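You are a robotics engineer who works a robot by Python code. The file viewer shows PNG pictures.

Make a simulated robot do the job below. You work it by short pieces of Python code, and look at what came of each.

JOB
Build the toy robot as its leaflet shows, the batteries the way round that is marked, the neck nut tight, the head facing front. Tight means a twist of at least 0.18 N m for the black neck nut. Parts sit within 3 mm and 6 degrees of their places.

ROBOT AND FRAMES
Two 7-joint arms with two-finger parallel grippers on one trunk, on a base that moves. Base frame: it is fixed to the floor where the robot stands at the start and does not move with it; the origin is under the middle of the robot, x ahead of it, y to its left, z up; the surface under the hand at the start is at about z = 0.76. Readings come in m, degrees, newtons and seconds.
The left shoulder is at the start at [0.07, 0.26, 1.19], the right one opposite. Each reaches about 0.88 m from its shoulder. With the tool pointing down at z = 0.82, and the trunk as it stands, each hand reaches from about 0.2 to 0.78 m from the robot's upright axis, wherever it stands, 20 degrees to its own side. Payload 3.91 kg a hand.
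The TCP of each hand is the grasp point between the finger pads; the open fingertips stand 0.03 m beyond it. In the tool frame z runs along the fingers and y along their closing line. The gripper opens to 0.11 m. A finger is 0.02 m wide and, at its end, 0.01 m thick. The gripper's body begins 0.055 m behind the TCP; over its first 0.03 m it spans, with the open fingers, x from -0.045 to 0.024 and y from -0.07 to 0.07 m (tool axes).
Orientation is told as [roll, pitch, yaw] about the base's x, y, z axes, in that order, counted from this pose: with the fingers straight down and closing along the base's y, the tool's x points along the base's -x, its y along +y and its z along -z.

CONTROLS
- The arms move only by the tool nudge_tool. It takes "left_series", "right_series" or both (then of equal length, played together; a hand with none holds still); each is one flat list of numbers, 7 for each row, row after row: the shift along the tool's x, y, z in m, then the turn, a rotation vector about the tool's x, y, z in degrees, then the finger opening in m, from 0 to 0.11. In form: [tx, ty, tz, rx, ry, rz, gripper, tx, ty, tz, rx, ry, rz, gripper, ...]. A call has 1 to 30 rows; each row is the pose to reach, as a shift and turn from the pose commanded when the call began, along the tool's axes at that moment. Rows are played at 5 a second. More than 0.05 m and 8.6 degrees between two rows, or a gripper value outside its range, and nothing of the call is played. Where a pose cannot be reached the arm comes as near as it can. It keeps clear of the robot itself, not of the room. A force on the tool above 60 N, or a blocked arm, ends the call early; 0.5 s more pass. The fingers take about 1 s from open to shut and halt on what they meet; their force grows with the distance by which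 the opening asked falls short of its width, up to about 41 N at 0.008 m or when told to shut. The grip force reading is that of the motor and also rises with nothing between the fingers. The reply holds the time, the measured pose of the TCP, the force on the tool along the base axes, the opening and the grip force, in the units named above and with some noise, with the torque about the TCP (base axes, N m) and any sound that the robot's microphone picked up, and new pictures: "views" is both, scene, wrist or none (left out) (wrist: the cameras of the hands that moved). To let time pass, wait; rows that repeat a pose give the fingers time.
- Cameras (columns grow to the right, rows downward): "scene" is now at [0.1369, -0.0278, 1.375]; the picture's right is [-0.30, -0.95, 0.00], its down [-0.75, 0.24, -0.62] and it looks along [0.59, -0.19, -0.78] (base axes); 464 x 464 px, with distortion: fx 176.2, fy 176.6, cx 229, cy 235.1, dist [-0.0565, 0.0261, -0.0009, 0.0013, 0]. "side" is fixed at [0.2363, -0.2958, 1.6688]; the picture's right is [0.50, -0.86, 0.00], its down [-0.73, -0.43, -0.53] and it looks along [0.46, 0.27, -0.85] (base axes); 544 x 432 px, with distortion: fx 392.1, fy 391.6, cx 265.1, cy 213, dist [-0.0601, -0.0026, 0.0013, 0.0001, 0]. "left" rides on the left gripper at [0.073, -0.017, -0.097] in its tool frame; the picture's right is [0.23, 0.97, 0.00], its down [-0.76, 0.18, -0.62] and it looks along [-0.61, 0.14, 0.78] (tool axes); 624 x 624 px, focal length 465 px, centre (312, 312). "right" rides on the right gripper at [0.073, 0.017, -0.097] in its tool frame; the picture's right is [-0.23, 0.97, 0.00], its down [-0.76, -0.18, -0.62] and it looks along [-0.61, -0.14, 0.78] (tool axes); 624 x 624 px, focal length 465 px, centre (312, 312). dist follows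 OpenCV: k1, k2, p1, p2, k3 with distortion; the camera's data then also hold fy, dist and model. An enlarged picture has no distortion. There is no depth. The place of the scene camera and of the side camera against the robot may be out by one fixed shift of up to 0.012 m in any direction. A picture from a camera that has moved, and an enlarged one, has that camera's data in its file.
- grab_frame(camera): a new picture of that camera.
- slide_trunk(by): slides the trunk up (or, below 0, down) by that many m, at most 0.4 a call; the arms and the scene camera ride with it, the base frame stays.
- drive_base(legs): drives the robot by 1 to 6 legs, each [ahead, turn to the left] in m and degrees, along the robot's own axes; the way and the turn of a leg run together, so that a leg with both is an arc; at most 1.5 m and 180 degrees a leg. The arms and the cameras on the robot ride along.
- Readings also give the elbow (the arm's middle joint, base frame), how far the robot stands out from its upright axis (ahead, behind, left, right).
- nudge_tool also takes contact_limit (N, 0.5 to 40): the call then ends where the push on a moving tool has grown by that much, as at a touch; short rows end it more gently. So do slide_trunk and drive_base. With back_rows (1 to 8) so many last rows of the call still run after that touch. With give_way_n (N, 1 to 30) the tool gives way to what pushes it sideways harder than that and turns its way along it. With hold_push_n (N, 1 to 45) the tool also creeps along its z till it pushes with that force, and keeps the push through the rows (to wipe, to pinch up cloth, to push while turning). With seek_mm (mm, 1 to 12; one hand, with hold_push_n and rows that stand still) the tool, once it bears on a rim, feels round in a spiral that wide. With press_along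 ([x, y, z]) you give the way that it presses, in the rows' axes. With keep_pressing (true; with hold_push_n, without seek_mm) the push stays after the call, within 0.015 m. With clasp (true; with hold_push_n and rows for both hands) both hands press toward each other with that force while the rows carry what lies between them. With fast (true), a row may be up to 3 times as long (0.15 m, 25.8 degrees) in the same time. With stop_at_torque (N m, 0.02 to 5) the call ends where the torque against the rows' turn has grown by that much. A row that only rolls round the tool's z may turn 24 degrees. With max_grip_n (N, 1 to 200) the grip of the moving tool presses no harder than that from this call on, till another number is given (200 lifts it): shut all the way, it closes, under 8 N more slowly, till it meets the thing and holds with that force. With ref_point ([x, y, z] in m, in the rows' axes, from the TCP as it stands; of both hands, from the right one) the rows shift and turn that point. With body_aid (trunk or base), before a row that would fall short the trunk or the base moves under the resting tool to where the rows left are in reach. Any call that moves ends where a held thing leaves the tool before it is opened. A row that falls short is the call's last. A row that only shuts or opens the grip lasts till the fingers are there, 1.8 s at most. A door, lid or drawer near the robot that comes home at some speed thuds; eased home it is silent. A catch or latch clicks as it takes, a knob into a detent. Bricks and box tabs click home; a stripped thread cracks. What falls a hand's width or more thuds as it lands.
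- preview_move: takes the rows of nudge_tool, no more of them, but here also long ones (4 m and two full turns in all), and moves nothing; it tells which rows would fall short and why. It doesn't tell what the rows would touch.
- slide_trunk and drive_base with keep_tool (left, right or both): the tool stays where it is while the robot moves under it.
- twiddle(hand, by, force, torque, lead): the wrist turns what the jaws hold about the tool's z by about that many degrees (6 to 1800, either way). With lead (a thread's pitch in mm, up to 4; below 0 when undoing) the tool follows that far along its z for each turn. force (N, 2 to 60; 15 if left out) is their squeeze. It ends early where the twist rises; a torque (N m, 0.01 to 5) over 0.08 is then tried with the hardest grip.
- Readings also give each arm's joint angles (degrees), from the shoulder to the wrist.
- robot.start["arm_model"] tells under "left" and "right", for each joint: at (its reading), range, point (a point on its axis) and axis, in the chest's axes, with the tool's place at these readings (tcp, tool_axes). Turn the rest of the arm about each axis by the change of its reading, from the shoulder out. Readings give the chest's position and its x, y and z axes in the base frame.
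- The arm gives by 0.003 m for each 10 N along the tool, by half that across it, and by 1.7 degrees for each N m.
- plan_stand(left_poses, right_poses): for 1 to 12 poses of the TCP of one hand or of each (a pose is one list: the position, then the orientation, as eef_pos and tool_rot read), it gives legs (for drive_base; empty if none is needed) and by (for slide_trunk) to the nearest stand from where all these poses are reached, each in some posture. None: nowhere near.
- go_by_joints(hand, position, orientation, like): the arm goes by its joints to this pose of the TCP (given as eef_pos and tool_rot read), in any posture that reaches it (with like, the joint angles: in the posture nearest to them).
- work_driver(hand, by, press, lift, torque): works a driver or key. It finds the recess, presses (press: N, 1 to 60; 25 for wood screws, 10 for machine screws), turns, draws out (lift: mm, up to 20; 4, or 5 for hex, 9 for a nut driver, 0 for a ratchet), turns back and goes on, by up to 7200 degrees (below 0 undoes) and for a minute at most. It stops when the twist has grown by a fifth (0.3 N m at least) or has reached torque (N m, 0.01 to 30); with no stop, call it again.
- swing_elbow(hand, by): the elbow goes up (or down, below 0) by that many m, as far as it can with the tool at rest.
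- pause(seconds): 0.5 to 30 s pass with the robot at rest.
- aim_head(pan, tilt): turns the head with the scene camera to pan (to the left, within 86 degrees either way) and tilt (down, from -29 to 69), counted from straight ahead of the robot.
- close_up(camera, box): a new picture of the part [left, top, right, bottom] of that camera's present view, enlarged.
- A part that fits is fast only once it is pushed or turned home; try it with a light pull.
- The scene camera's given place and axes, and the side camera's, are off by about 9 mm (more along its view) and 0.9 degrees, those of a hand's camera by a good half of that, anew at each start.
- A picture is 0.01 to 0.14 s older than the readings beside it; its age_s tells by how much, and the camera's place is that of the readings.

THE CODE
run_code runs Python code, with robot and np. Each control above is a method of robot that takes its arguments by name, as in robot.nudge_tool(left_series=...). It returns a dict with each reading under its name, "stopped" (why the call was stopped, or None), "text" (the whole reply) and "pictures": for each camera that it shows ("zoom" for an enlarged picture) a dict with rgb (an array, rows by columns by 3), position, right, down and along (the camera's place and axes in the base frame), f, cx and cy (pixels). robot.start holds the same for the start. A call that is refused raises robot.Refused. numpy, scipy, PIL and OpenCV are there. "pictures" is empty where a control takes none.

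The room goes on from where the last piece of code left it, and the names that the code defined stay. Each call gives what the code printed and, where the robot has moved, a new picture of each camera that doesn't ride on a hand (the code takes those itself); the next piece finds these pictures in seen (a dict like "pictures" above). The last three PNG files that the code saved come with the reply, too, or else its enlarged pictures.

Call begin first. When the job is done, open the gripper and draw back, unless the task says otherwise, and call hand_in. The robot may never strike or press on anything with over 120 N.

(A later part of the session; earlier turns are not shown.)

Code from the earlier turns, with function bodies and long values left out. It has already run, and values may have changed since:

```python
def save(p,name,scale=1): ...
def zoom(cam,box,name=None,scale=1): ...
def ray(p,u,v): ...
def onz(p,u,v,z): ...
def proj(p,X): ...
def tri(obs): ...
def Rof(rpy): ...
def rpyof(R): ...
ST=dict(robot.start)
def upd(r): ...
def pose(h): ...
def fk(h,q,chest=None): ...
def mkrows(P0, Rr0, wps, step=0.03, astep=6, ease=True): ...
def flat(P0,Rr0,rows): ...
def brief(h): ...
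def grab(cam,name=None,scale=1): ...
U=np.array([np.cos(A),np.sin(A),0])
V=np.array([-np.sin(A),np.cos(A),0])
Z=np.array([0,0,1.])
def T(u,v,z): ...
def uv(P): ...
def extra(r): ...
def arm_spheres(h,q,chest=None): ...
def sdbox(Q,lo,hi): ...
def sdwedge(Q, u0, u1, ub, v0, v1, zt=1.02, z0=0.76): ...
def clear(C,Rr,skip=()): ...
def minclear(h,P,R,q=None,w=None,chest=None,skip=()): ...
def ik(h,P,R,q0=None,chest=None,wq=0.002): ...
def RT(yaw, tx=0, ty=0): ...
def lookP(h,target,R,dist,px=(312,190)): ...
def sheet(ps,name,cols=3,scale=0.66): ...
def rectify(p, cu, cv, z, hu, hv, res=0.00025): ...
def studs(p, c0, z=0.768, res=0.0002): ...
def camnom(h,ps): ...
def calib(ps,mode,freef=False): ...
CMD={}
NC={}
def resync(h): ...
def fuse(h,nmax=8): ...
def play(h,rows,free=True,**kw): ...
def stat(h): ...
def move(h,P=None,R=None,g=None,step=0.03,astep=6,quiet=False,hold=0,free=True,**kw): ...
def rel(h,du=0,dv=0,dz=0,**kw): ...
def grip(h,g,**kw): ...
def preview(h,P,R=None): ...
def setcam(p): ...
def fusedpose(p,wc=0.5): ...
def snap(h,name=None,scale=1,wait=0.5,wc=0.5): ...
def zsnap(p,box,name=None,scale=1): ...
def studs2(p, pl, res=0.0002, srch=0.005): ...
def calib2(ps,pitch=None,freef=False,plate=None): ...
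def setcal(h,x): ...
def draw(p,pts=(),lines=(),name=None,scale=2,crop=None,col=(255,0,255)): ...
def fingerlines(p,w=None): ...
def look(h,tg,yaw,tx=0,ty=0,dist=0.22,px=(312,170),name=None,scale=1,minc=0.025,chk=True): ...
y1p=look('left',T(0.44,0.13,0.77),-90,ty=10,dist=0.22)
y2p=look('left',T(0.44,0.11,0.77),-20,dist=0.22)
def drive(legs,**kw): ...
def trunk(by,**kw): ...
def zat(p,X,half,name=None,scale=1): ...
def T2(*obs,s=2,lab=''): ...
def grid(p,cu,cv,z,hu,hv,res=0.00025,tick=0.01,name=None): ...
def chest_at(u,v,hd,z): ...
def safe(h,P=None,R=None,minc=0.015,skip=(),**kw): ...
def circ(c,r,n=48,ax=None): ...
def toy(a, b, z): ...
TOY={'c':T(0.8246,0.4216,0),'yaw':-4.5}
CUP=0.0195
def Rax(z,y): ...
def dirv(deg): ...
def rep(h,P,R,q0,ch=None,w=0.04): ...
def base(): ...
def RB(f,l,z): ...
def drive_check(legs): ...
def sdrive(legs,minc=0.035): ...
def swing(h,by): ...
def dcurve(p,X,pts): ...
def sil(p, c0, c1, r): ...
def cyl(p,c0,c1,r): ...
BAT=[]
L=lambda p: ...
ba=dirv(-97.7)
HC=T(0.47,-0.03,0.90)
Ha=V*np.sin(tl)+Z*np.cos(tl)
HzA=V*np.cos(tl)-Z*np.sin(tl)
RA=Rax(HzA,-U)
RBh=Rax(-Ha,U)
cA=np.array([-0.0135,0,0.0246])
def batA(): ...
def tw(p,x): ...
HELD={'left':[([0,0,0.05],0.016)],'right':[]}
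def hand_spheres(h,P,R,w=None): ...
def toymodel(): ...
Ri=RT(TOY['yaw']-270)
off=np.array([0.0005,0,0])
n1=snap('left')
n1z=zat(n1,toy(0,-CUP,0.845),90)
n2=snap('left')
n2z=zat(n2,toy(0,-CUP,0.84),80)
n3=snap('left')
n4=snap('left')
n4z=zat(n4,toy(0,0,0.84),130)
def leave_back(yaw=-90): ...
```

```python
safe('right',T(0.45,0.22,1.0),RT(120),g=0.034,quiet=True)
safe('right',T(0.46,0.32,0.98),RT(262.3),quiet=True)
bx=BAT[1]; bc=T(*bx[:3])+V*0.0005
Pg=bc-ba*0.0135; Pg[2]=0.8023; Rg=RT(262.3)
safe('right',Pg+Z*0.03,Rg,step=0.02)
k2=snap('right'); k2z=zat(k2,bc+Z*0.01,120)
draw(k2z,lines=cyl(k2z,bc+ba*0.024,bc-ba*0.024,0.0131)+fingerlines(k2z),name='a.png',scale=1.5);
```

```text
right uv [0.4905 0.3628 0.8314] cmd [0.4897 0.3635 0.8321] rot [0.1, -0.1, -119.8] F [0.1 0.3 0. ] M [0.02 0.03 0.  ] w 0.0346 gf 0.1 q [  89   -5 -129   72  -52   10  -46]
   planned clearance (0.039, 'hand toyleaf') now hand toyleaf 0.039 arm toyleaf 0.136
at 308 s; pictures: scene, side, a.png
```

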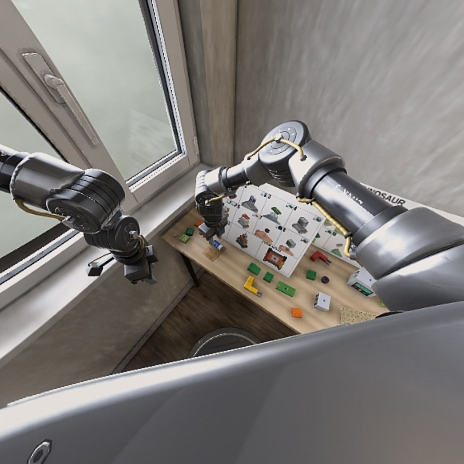

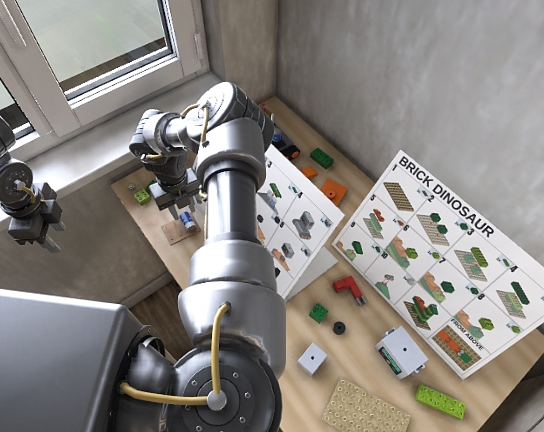

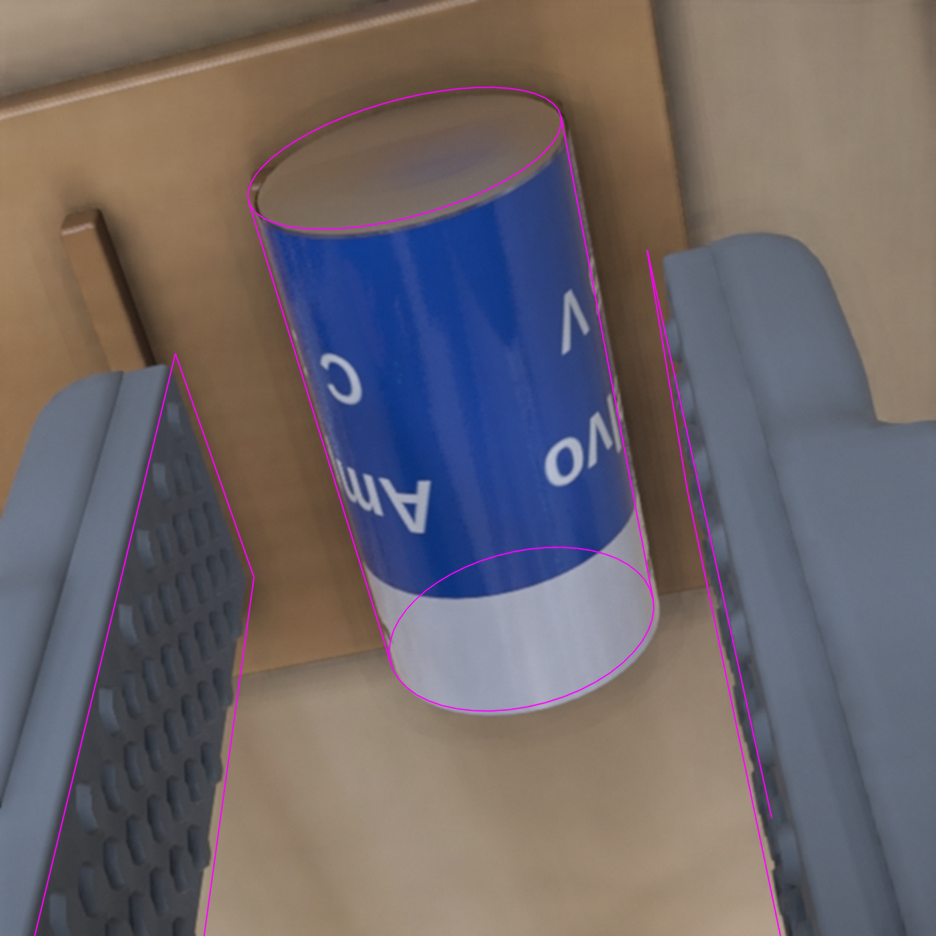

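```python
r=move('right',Pg+U*0.0003,step=0.006,contact_limit=5)
assert not r['stopped']
grip('right',0.0,max_grip_n=25)
assert 0.023<ST['right_grip_width']<0.027
rel('right',dz=0.02,step=0.005,quiet=True); rel('right',du=-0.03,dz=0.13,step=0.02)
safe('right',T(0.45,0.25,0.96),RT(170),step=0.02,quiet=True)
safe('right',RB(0.40,-0.17,0.95),RT(85),step=0.02,quiet=True)
k5=snap('right'); k5z=zsnap(k5,[200,130,440,370])
draw(k5z,lines=cyl(k5z,tw(k5,cA+[0.024,0,0]),tw(k5,cA-[0.024,0,0]),0.0131),name='a.png',scale=1.3)
sdrive([[0,-45]])
upd(robot.aim_head(pan=0,tilt=52))
safe('right',HC-RA@cA,RA,step=0.02,astep=5)
safe('left',HC+Ha*0.076,RBh,g=0.045,step=0.02,astep=5)
m1=snap('left'); m1z=zat(m1,HC+Ha*0.02,110); draw(m1z,lines=cyl(m1z,*batA(),0.0131),name='b.png',scale=1.5);
```

```text
right uv [0.4909 0.3632 0.8026] cmd [0.49   0.3637 0.8024] rot [0.1, -0.1, -119.8] F [-0.6 -0.2  0.2] M [-0.02 -0.01  0.02] w 0.0346 gf 0.0 q [  84   -5 -128   67  -53    8  -50]
right uv [0.4905 0.3633 0.8025] cmd [0.49   0.3637 0.8024] rot [0.1, -0.1, -119.8] F [ 0.3 -0.6  0.8] M [-0.04  0.01  0.  ] w 0.025 gf 22.4 q [  84   -5 -128   67  -53    8  -50]
right uv [0.4592 0.3633 0.9512] cmd [0.4599 0.3637 0.9521] rot [0.1, 0.1, -119.8] F [-0.2 -0.1 -0.4] M [-0.   -0.02 -0.01] w 0.025 gf 22.1 q [ 100   -2 -117   85  -64   12  -40]
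{'lefthand': (0.149, 'toyleaf'), 'leftarm': (0.072, 'handle'), 'righthand': (0.088, 'toyleaf'), 'rightarm': (0.18, 'toyleaf')} -> 0.082 0.002 0.7
None  base uv [ 0.0807 -0.0007] head 0.3999999999999986
right uv [ 0.4711 -0.0577  0.9029] cmd [ 0.4706 -0.0578  0.903 ] rot [-0.2, -54.8, 68.3] F [ 0.1 -0.3 -1.1] M [-0.03  0.01  0.02] w 0.025 gf 22.3 q [  65   43 -103  119  -20   -5   56]
   planned clearance (0.109, 'hand table') now hand table 0.11 arm table 0.202
left uv [0.4719 0.0131 0.9631] cmd [0.471  0.0134 0.9627] rot [-0.2, -34.9, -112.2] F [-0.1  0.1  0.3] M [-0.02 -0.02  0.01] w 0.0448 gf 0.1 q [  93   22 -116  124  -32  -14   91]
   planned clearance (0.126, 'hand toyleaf') now hand toyleaf 0.126 arm toyleaf 0.203
at 332 s; pictures: scene, side, a.png, b.png
```

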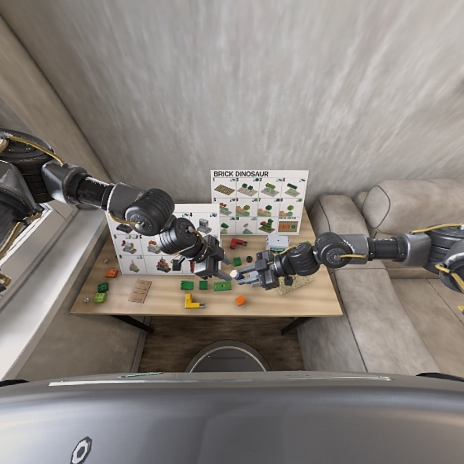

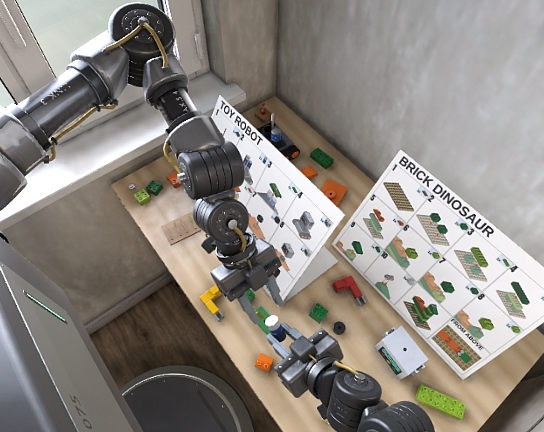

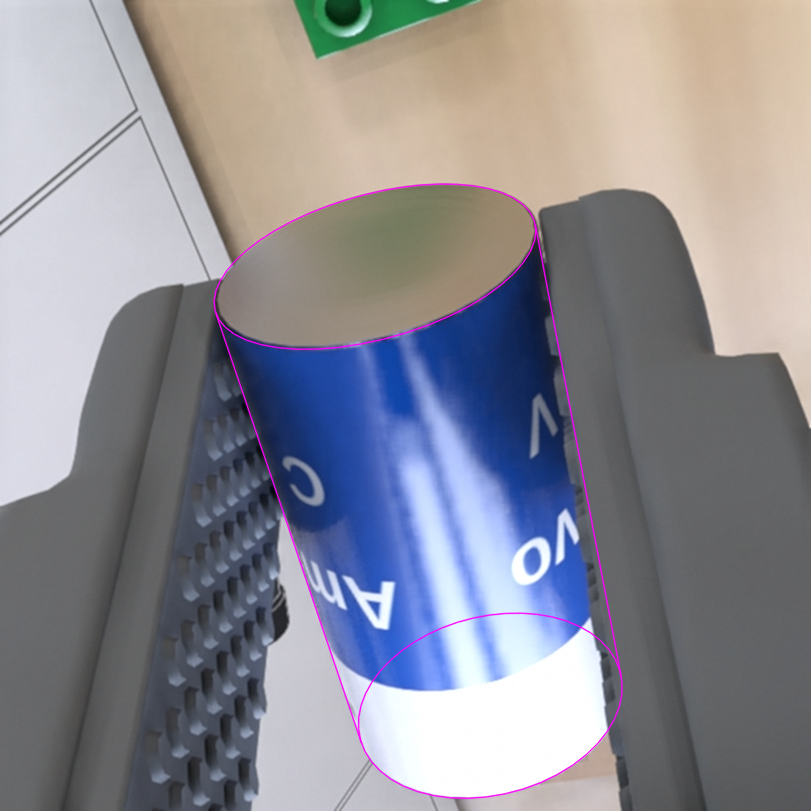

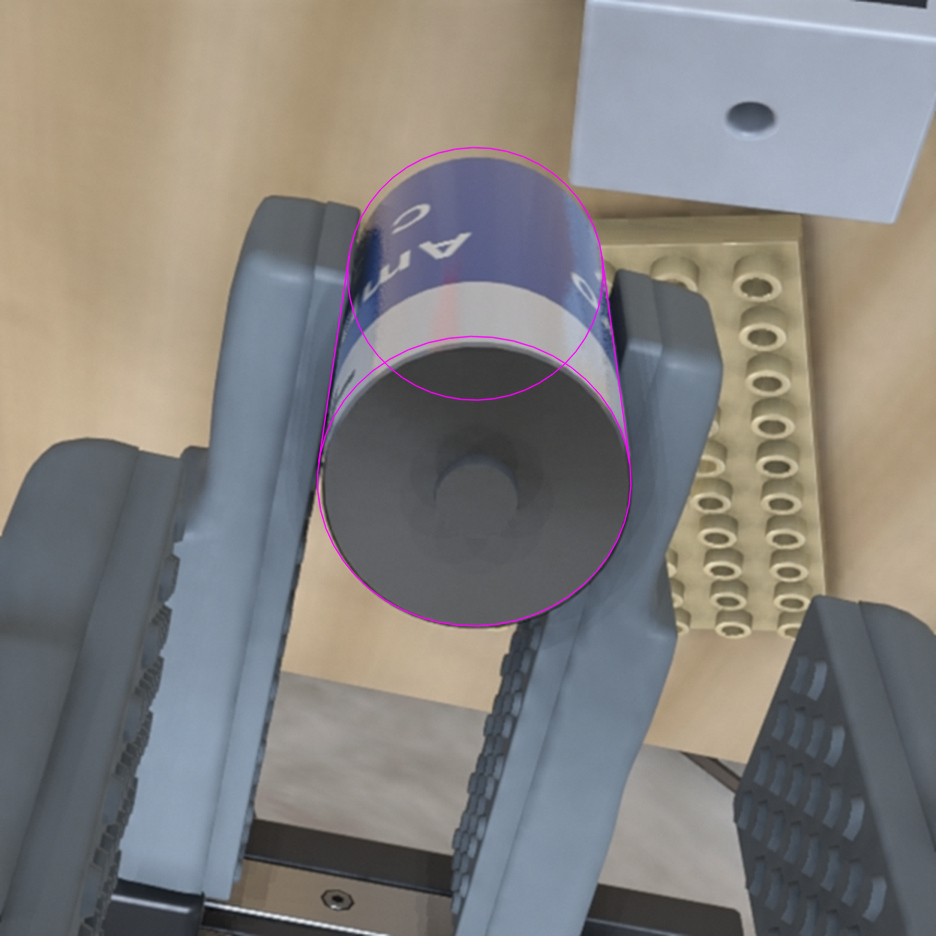

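```python
e0,e1=batA(); Pt=e1-RA[:,0]*0.012
r=move('left',Pt,step=0.006,contact_limit=5)
assert not r['stopped']
grip('left',0.0,max_grip_n=25); assert 0.023<ST['left_grip_width']<0.027
grip('right',0.06)
move('right',CMD['right'][0]-HzA*0.04,step=0.01,quiet=True); HELD['left']=[([0,0,0.05],0.016)]
m3=snap('left'); m3z=zsnap(m3,[180,100,440,360]); m4=snap('right'); m4z=zat(m4,HC,130)
c0,c1=tw(m3,[0,0,0.012]),tw(m3,[0,0,0.060])
draw(m3z,lines=cyl(m3z,c0,c1,0.0131),name='a.png',scale=1.5);draw(m4z,lines=cyl(m4z,c0,c1,0.0131),name='b.png',scale=1.5);
```

```text
left uv [ 0.4705 -0.0117  0.9293] cmd [ 0.4705 -0.01    0.9293] rot [-0.2, -34.9, -112.2] F [ 1.  -0.1  0.2] M [ 0.01  0.06 -0.02] w 0.0448 gf 0.0 q [  88   18 -116  119  -31  -16   88]
left uv [ 0.4708 -0.0118  0.9289] cmd [ 0.4705 -0.01    0.9293] rot [0.0, -34.9, -112.3] F [1.2 0.4 0.5] M [ 0.02 -0.02 -0.03] w 0.0248 gf 21.9 q [  88   18 -116  119  -31  -16   88]
right uv [ 0.4709 -0.058   0.9027] cmd [ 0.4706 -0.0578  0.903 ] rot [-0.1, -54.8, 67.8] F [ 0.4 -0.3  0.4] M [-0.01 -0.03  0.  ] w 0.06 gf 0.2 q [  65   43 -103  119  -20   -6   56]
at 338 s; pictures: scene, side, a.png, b.png
```

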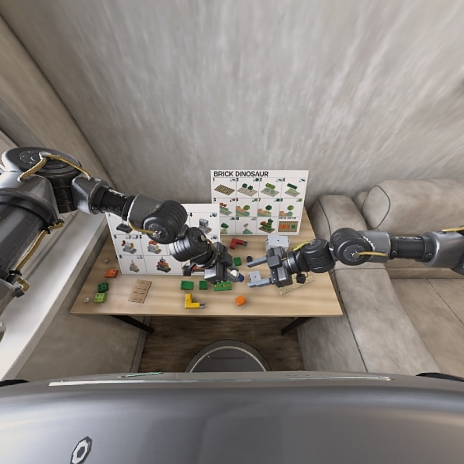

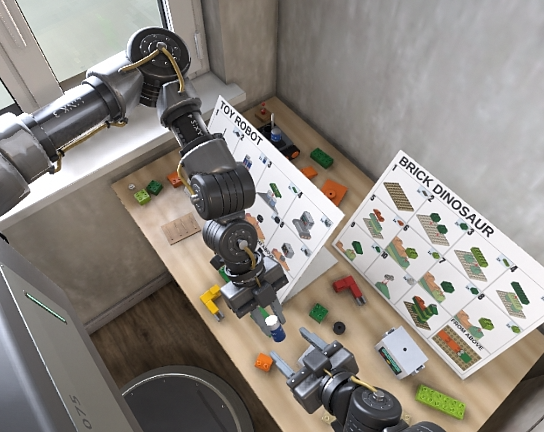

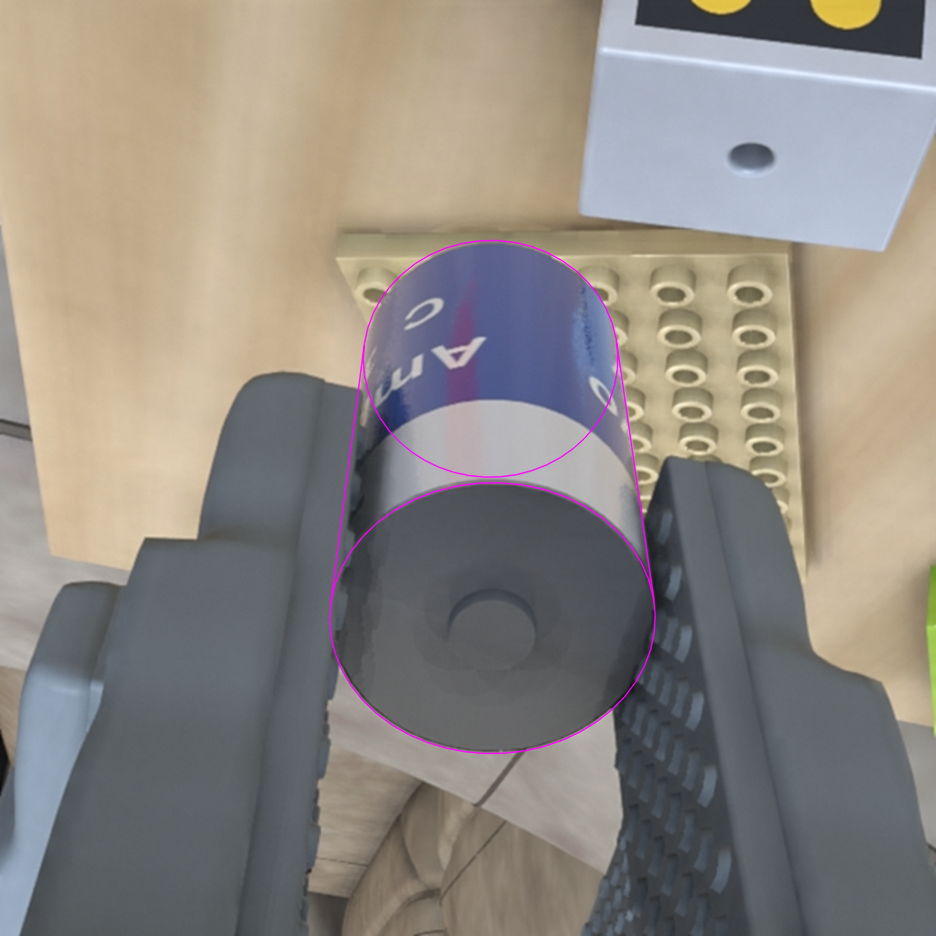

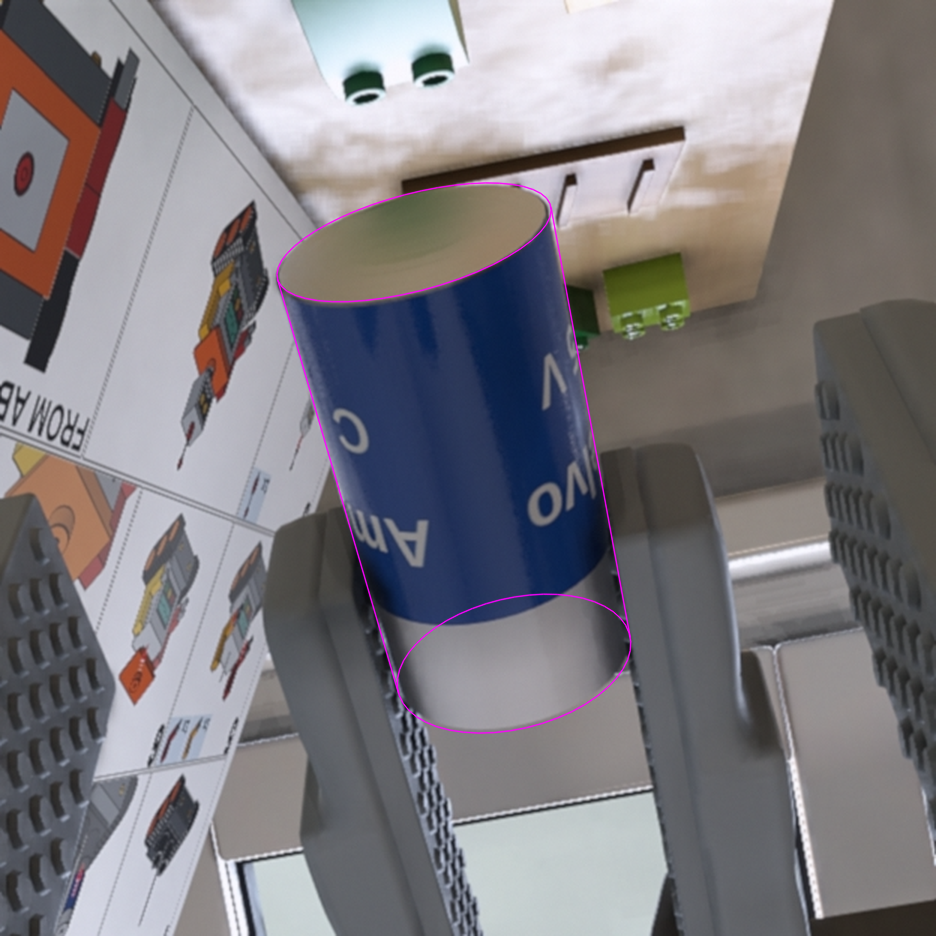

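```python
def park_right():
    safe('right',T(0.45,-0.25,0.98),RT(70),quiet=True)
    safe('right',RB(0.38,-0.30,1.03),RT(40),quiet=True)
park_right()
safe('left',RB(0.43,0.15,1.08),RT(-100),step=0.02,astep=5,quiet=True)
trunk(0.07)
sdrive([[0.197,0]])
upd(robot.aim_head(pan=25,tilt=50))
Ri=RT(TOY['yaw']-90)
safe('left',T(0.826,0.42,1.14),Ri,step=0.02,astep=5,quiet=True)
safe('left',toy(0,CUP+0.006,0.99),Ri,step=0.02)
safe('left',toy(0,CUP+0.003,0.915),Ri,step=0.012)
move('left',toy(0,CUP,0.896),Ri,step=0.006)
n2=snap('left'); n2z=zat(n2,toy(0,CUP,0.84),80)
draw(n2z,lines=toymodel()[2:5]+cyl(n2z,tw(n2,[0,0,0.012]),tw(n2,[0,0,0.060]),0.0131),name='a.png',scale=1.5);
```

```text
None  [0.0776, -0.0308, 1.3336] [-0.844, 0.096]
{'lefthand': (0.059, 'toyleaf'), 'leftarm': (0.216, 'wall'), 'righthand': (0.215, 'dinoleaf'), 'rightarm': (0.277, 'back')} -> 0.278 0.001 0.4
None  base uv [0.276  0.0048] head 0.6000000000000014
left uv [0.8271 0.4483 0.9895] cmd [0.8268 0.4474 0.9898] rot [0.0, 0.0, -116.6] F [ 1.   0.4 -0.8] M [-0.02  0.01  0.  ] w 0.0248 gf 22.4 q [  99   46 -124   82  -63   10   32]
   planned clearance (0.048, 'hand toyleaf') now hand toyleaf 0.048 arm wall 0.096
left uv [0.8273 0.4436 0.9149] cmd [0.8266 0.4439 0.915 ] rot [0.0, 0.0, -116.6] F [-1.4  0.2 -0.3] M [-0.01  0.04  0.  ] w 0.0248 gf 22.1 q [  89   43 -124   76  -56    7   30]
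   planned clearance (0.037, 'hand toyleaf') now hand toyleaf 0.037 arm toyleaf 0.091
left uv [0.8254 0.44   0.8967] cmd [0.826  0.4408 0.8961] rot [0.0, 0.0, -116.6] F [-0.9  0.3 -1. ] M [ 0.03  0.01 -0.01] w 0.0248 gf 22.3 q [  86   42 -123   75  -55    6   30]
at 359 s; pictures: scene, side, a.png
```

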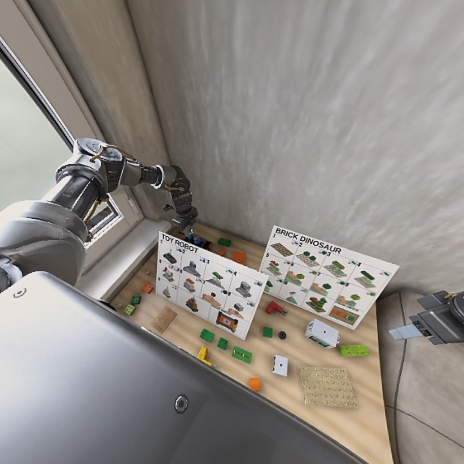

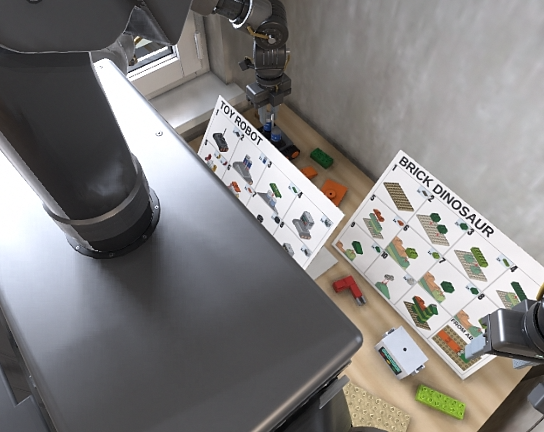

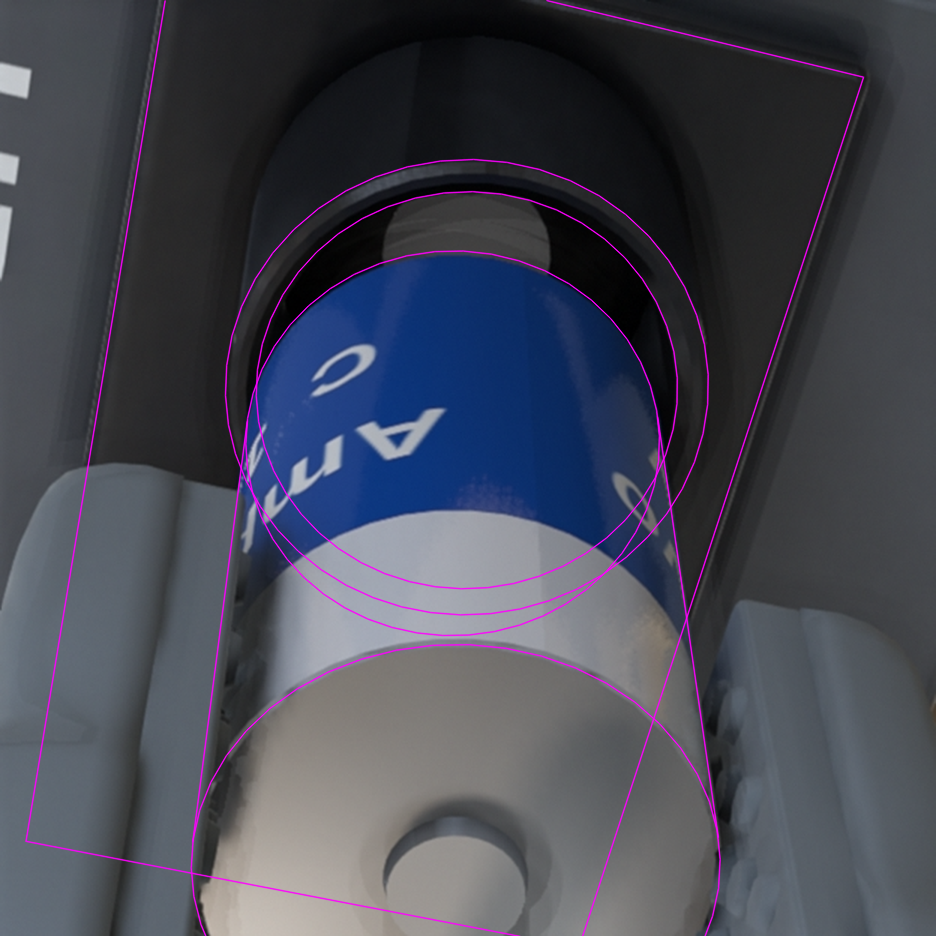

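```python
d=toy(0,CUP,0)-n2['Pf']; d[2]=0; print(uv(d))
move('left',CMD['left'][0]+d,quiet=True)
r=rel('left',dz=-0.035,step=0.002,contact_limit=4)
n3=snap('left'); n3z=zat(n3,toy(0,CUP,0.84),110,'a.png',1.3); print(stat('left'))
if pose('left')[0][2]<0.868:
    grip('left',0.04); HELD['left']=[]
    rel('left',dz=0.085,step=0.015,quiet=True)
    n4=snap('left'); n4z=zat(n4,toy(0,0,0.84),130); draw(n4z,lines=toymodel()[4:],name='b.png',scale=1.5)
```

```text
[0.0008 0.0008 0.    ]
  >> stopped in row 18 (left hand): the force on the tool changed by as much as was asked; the commanded pose now lies on the row's line, as far along as the tool got stopped in row 18 (left hand): the force on the tool changed by as much as was asked; the commanded pose now lies on the row's line, as far along as the tool got
left uv [0.8265 0.4419 0.8662] cmd [0.8265 0.4419 0.8662] rot [-0.1, 0.0, -116.6] F [-0.6  0.5 -0.3] M [ 0.01  0.03 -0.01] w 0.0248 gf 22.5 q [  82   40 -123   70  -52    7   28]
left uv [0.8265 0.4419 0.8662] cmd [0.8265 0.4419 0.8662] rot [0.0, 0.0, -116.6] F [-0.   0.6  0.7] M [ 0.04 -0.   -0.01] w 0.0248 gf 22.4 q [  82   40 -123   70  -52    7   28]
left uv [0.8267 0.442  0.866 ] cmd [0.8265 0.4419 0.8662] rot [-0.1, 0.0, -116.6] F [-0.3  0.7  0.1] M [0.01 0.   0.02] w 0.0396 gf 0.1 q [  82   40 -123   70  -52    7   28]
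at 367 s; pictures: scene, side, a.png, b.png
```

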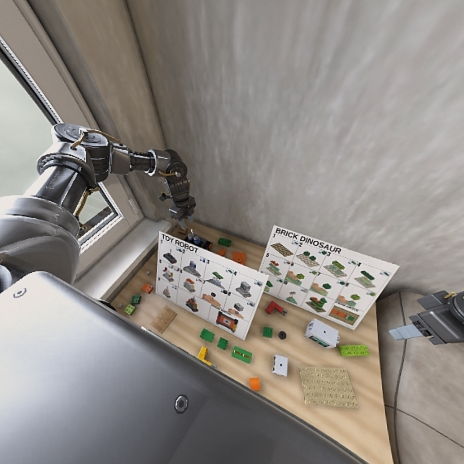

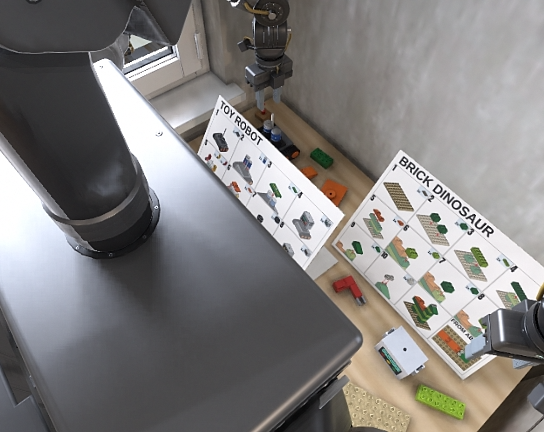

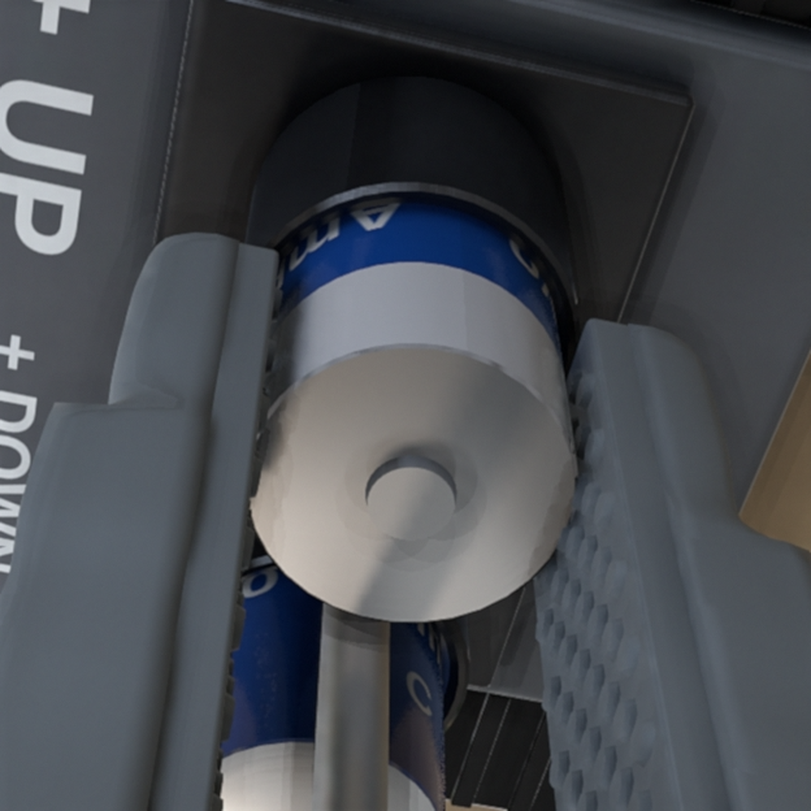

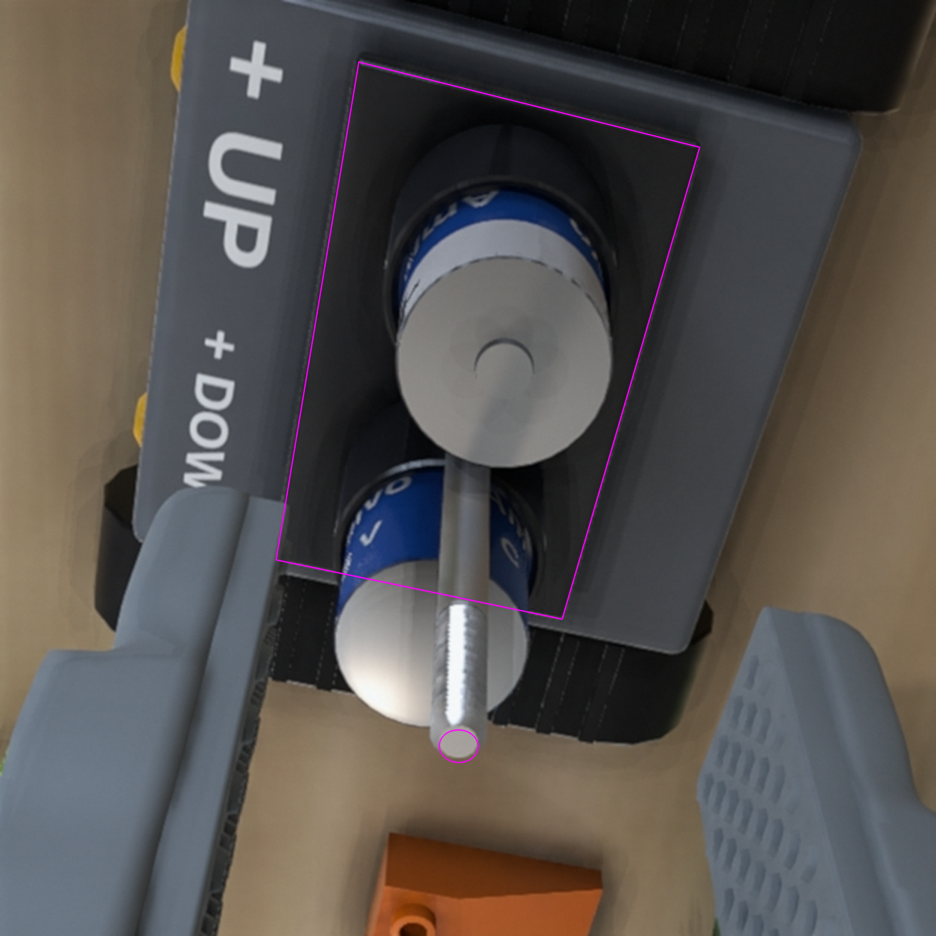

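```python
leave_back()
sdrive([[-0.195,0]])
trunk(-0.07)
upd(robot.aim_head(pan=0,tilt=52))
safe('left',T(0.48,0.04,0.95),RT(-88),g=0.06,quiet=True)
safe('left',T(0.49,0.045,0.86),RT(-88),quiet=True); q1=snap('left'); q1z=zat(q1,T(0.49,0.02,0.77),130,'a.png',2)
safe('left',T(0.47,0.02,0.87),RT(-10),quiet=True); q2=snap('left'); q2z=zat(q2,T(0.49,0.02,0.77),130,'b.png',2)
```

```text
{'lefthand': (0.086, 'toyleaf'), 'leftarm': (0.188, 'wall'), 'righthand': (0.234, 'dinoleaf'), 'rightarm': (0.3, 'back')} -> 0.081 0.003 0.6
None  base uv [ 0.082  -0.0028] head 0.8999999999999986
None  [0.0763, -0.0313, 1.2574] [-0.769, 0.171]
Traceback (most recent call last):
  File "code55", line 8, in <module>
    safe('left',T(0.47,0.02,0.87),RT(-10),quiet=True); q2=snap('left'); q2z=zat(q2,T(0.49,0.02,0.77),130,'b.png',2)
    ~~~~^^^^^^^^^^^^^^^^^^^^^^^^^^^^^^^^^^^^^^^^^^^^^
  File "code30", line 13, in safe
    if worst[0]<minc or 'every row' not in t: raise Exception(f'NOT SAFE {worst} {t}')
                                              ^^^^^^^^^^^^^^^^^^^^^^^^^^^^^^^^^^^^^^^^
Exception: NOT SAFE (0.045, 'hand toyleaf') left hand would fall short: row 10 (row 10: joint 5, 7 at its end (1 is at the shoulder); short by 0.005 m and 9.0 degrees; another posture of the arm reaches the last pose; with body_aid the robot looks for a place from which the rows are in reach)
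at 382 s; pictures: scene, side, a.png
```

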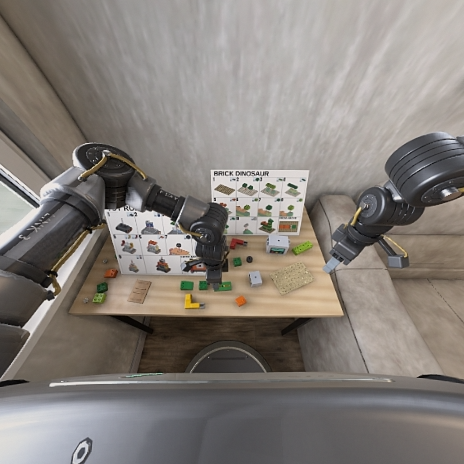

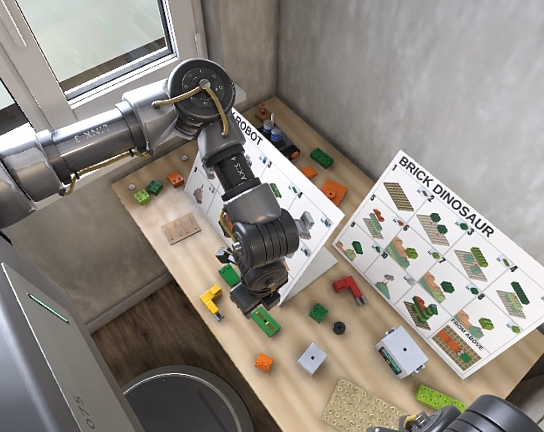

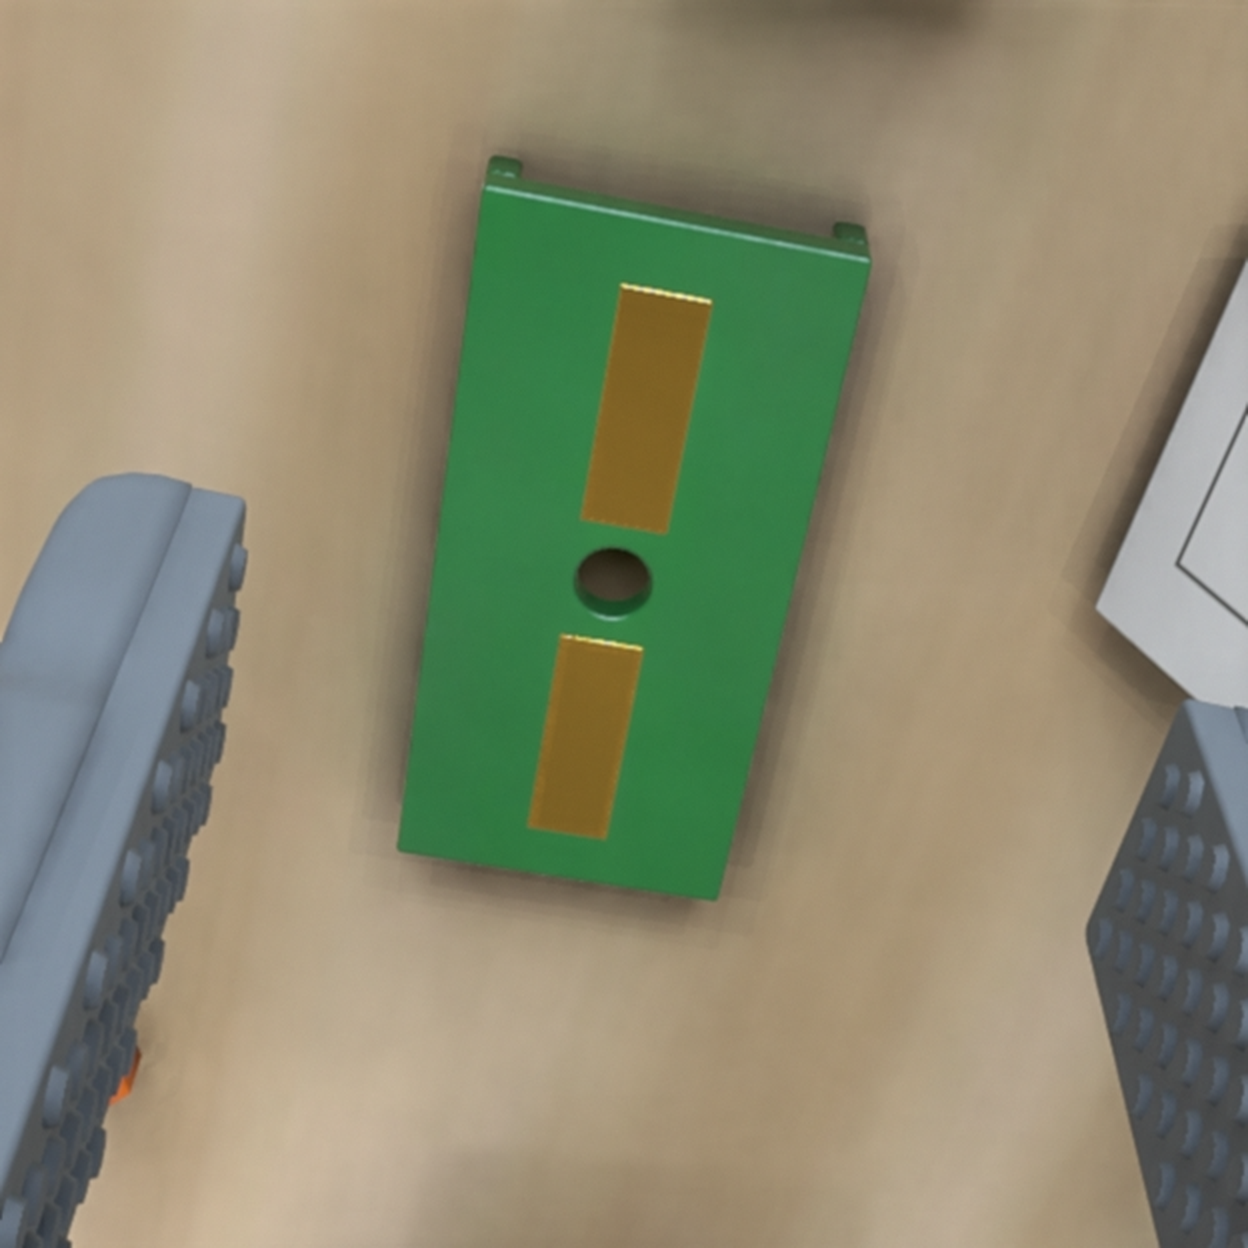

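```python
bh=T2((q1z,613,583),(y2p,945-749,1078-749,1.2),(y1p,427,1193-749,1.2),lab='hole')
T2((q1z,485,186),(y2p,1011-749,1034-749,1.2),(y1p,401,1128-749,1.2),lab='corner')
T2((q1z,491,157),(y2p,1007-749,1025-749,1.2),lab='foot')
cs=np.array([uv(onz(q1z,a/2,b/2,bh[2])) for a,b in[(485,186),(871,260),(719,901),(398,851)]]); print(cs,cs.mean(0))
e=(cs[0]+cs[1]-cs[2]-cs[3])/2; w=(cs[1]+cs[2]-cs[0]-cs[3])/2; print(np.linalg.norm(e),np.degrees(np.arctan2(e[1],e[0]))-90,np.linalg.norm(w),np.degrees(np.arctan2(w[1],w[0])))
print(np.linalg.norm(onz(q1z,574/2,583/2,bh[2])-onz(q1z,653/2,583/2,bh[2])))
# table height from the feet of things
T2((q1z,1097,608),(y1p,520,1190-749,1.2),(y2p,992-749,1148-749,1.2),lab='leaflet corner')
```

```text
hole [0.4882 0.0233 0.7695] [0.3 0.9 0.7]
corner [0.4679 0.0577 0.7723] [1.2 0.9 1.6]
foot [0.4687 0.0557 0.7635] [0.7 0.7]
[[ 0.4688  0.0558  0.7695]
 [ 0.5017  0.0585  0.7695]
 [ 0.5074 -0.0085  0.7695]
 [ 0.4742 -0.0112  0.7695]] [0.488  0.0237 0.7695]
0.06726355382089406 4.787000020576471 0.03317551216584665 4.7248960512577165
0.007379962611878613
leaflet corner [0.5338 0.0318 0.7664] [0.3 0.7 0.8]
at 382 s; pictures: none, as the robot has not moved
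```

```python
Rg=RT(4.75-90); Pg=T(0.488,0.0237,0)
move('left',Pg+Z*0.81,Rg,g=0.043,step=0.012,hold=1)
p=snap('left'); pz=zat(p,bh,130); print(uv(p['Pf']),uv(onz(pz,312,312,0.77)))
draw(pz,lines=[[T(*c) for c in list(cs)+[cs[0]]],circ(T(0.488,0.0236,0.7695),0.0037)],name='a.png',scale=1.3)
r=move('left',Pg+Z*0.788,step=0.0015,contact_limit=3)
```

```text
left uv [0.4873 0.0248 0.8098] cmd [0.4878 0.024  0.81  ] rot [-0.3, 0.1, -107.5] F [-0.1 -0.7  0.1] M [0.02 0.01 0.  ] w 0.0432 gf 0.0 q [  82   -2 -121   97  -61  -11  102]
[0.4874 0.0241 0.8102] [0.4881 0.0236 0.77  ]
  >> stopped in row 15 (left hand): the force on the tool changed by as much as was asked; the commanded pose now lies on the row's line, as far along as the tool got stopped in row 15 (left hand): the force on the tool changed by as much as was asked; the commanded pose now lies on the row's line, as far along as the tool got
left uv [0.4868 0.0247 0.7901] cmd [0.4868 0.0247 0.7901] rot [-0.2, 0.0, -107.5] F [-0.6 -0.2 -0.2] M [-0.01 -0.   -0.03] w 0.0432 gf 0.0 q [  81   -3 -122   95  -59  -11  101]
at 387 s; pictures: scene, side, a.png
```

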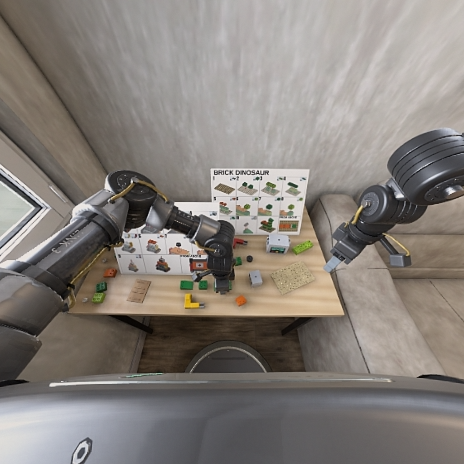

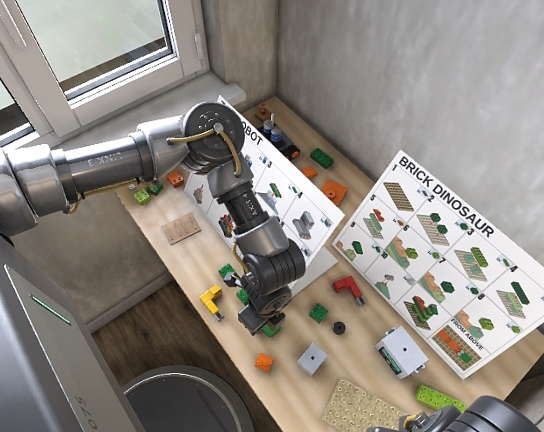

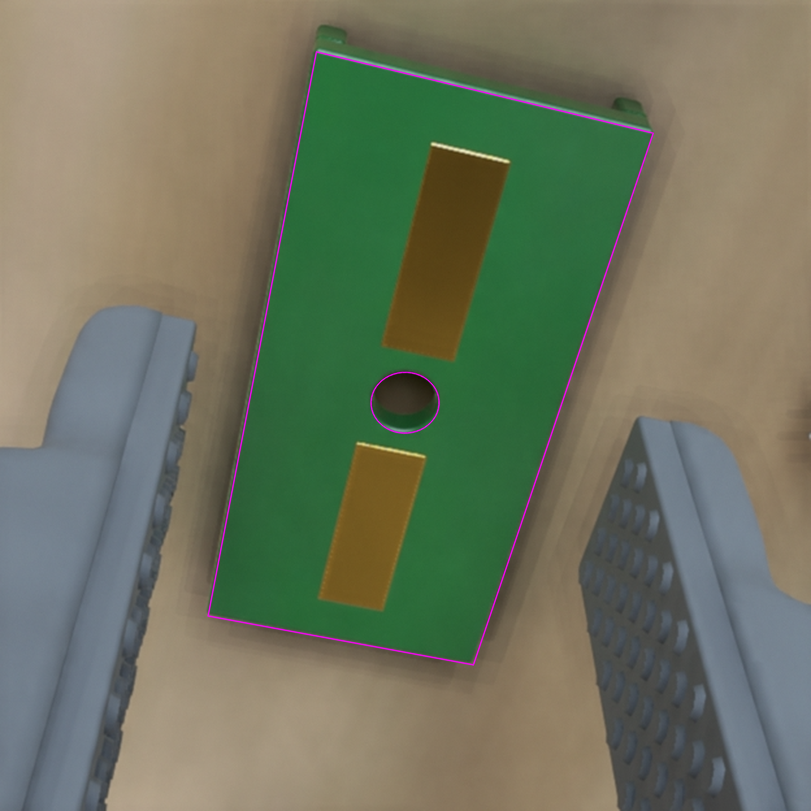

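```python
def play(h,rows,free=True,**kw):
    while rows:
        ch,rows=rows[:30],rows[30:]
        Pb,Rb=CMD[h]
        r=upd(robot.nudge_tool(**{h+'_series':flat(Pb,Rb,ch)},**kw))
        CMD[h]=(np.array(ch[-1][0]),np.array(ch[-1][1]))
        e=extra(r)
        if r['stopped'] or e: print('  >>',e if e else r['stopped'])
        if r['stopped'] and "lies on the row's line" in str(r['stopped']) and 'hold_push_n' not in kw and 'give_way_n' not in kw and 'stop_at_torque' not in kw and np.allclose(ch[-1][1],Rb,atol=0.02):
            d=ch[-1][0]-Pb; s=(pose(h)[0]-Pb)@d/max(d@d,1e-12); CMD[h]=(Pb+d*s,CMD[h][1]); NC[h]=min(NC[h],3)
        elif r['stopped'] or 'hold_push_n' in kw or 'give_way_n' in kw: resync(h)
        if r['stopped']: return r
    if free and 'hold_push_n' not in kw and 'give_way_n' not in kw:
        if not fuse(h): resync(h)
    return r
CMD['left']=(Pg+Z*0.7903,Rg); NC['left']=3
rel('left',dz=0.0012,quiet=True)
grip('left',0.0,max_grip_n=20)
rel('left',dz=0.015,step=0.004,quiet=True); rel('left',du=-0.02,dz=0.08,step=0.015); HELD['left']=[([x,0,0.027],0.012) for x in(-0.025,0,0.025)]
s1=snap('left'); s1z=zsnap(s1,[160,60,480,380],'a.png',2)
```

```text
left uv [0.488  0.0243 0.791 ] cmd [0.4879 0.0239 0.7914] rot [-0.3, 0.1, -107.5] F [ 0.6  0.6 -0.2] M [-0.01 -0.01  0.01] w 0.0333 gf 20.0 q [  81   -3 -122   95  -59  -11  101]
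left uv [0.4672 0.024  0.8871] cmd [0.4678 0.0238 0.8866] rot [-0.3, 0.1, -107.5] F [ 0.5 -0.7 -0.2] M [-0.02 -0.01  0.03] w 0.0332 gf 19.7 q [  92   -2 -115  110  -66   -7  114]
at 392 s; pictures: scene, side, a.png
```

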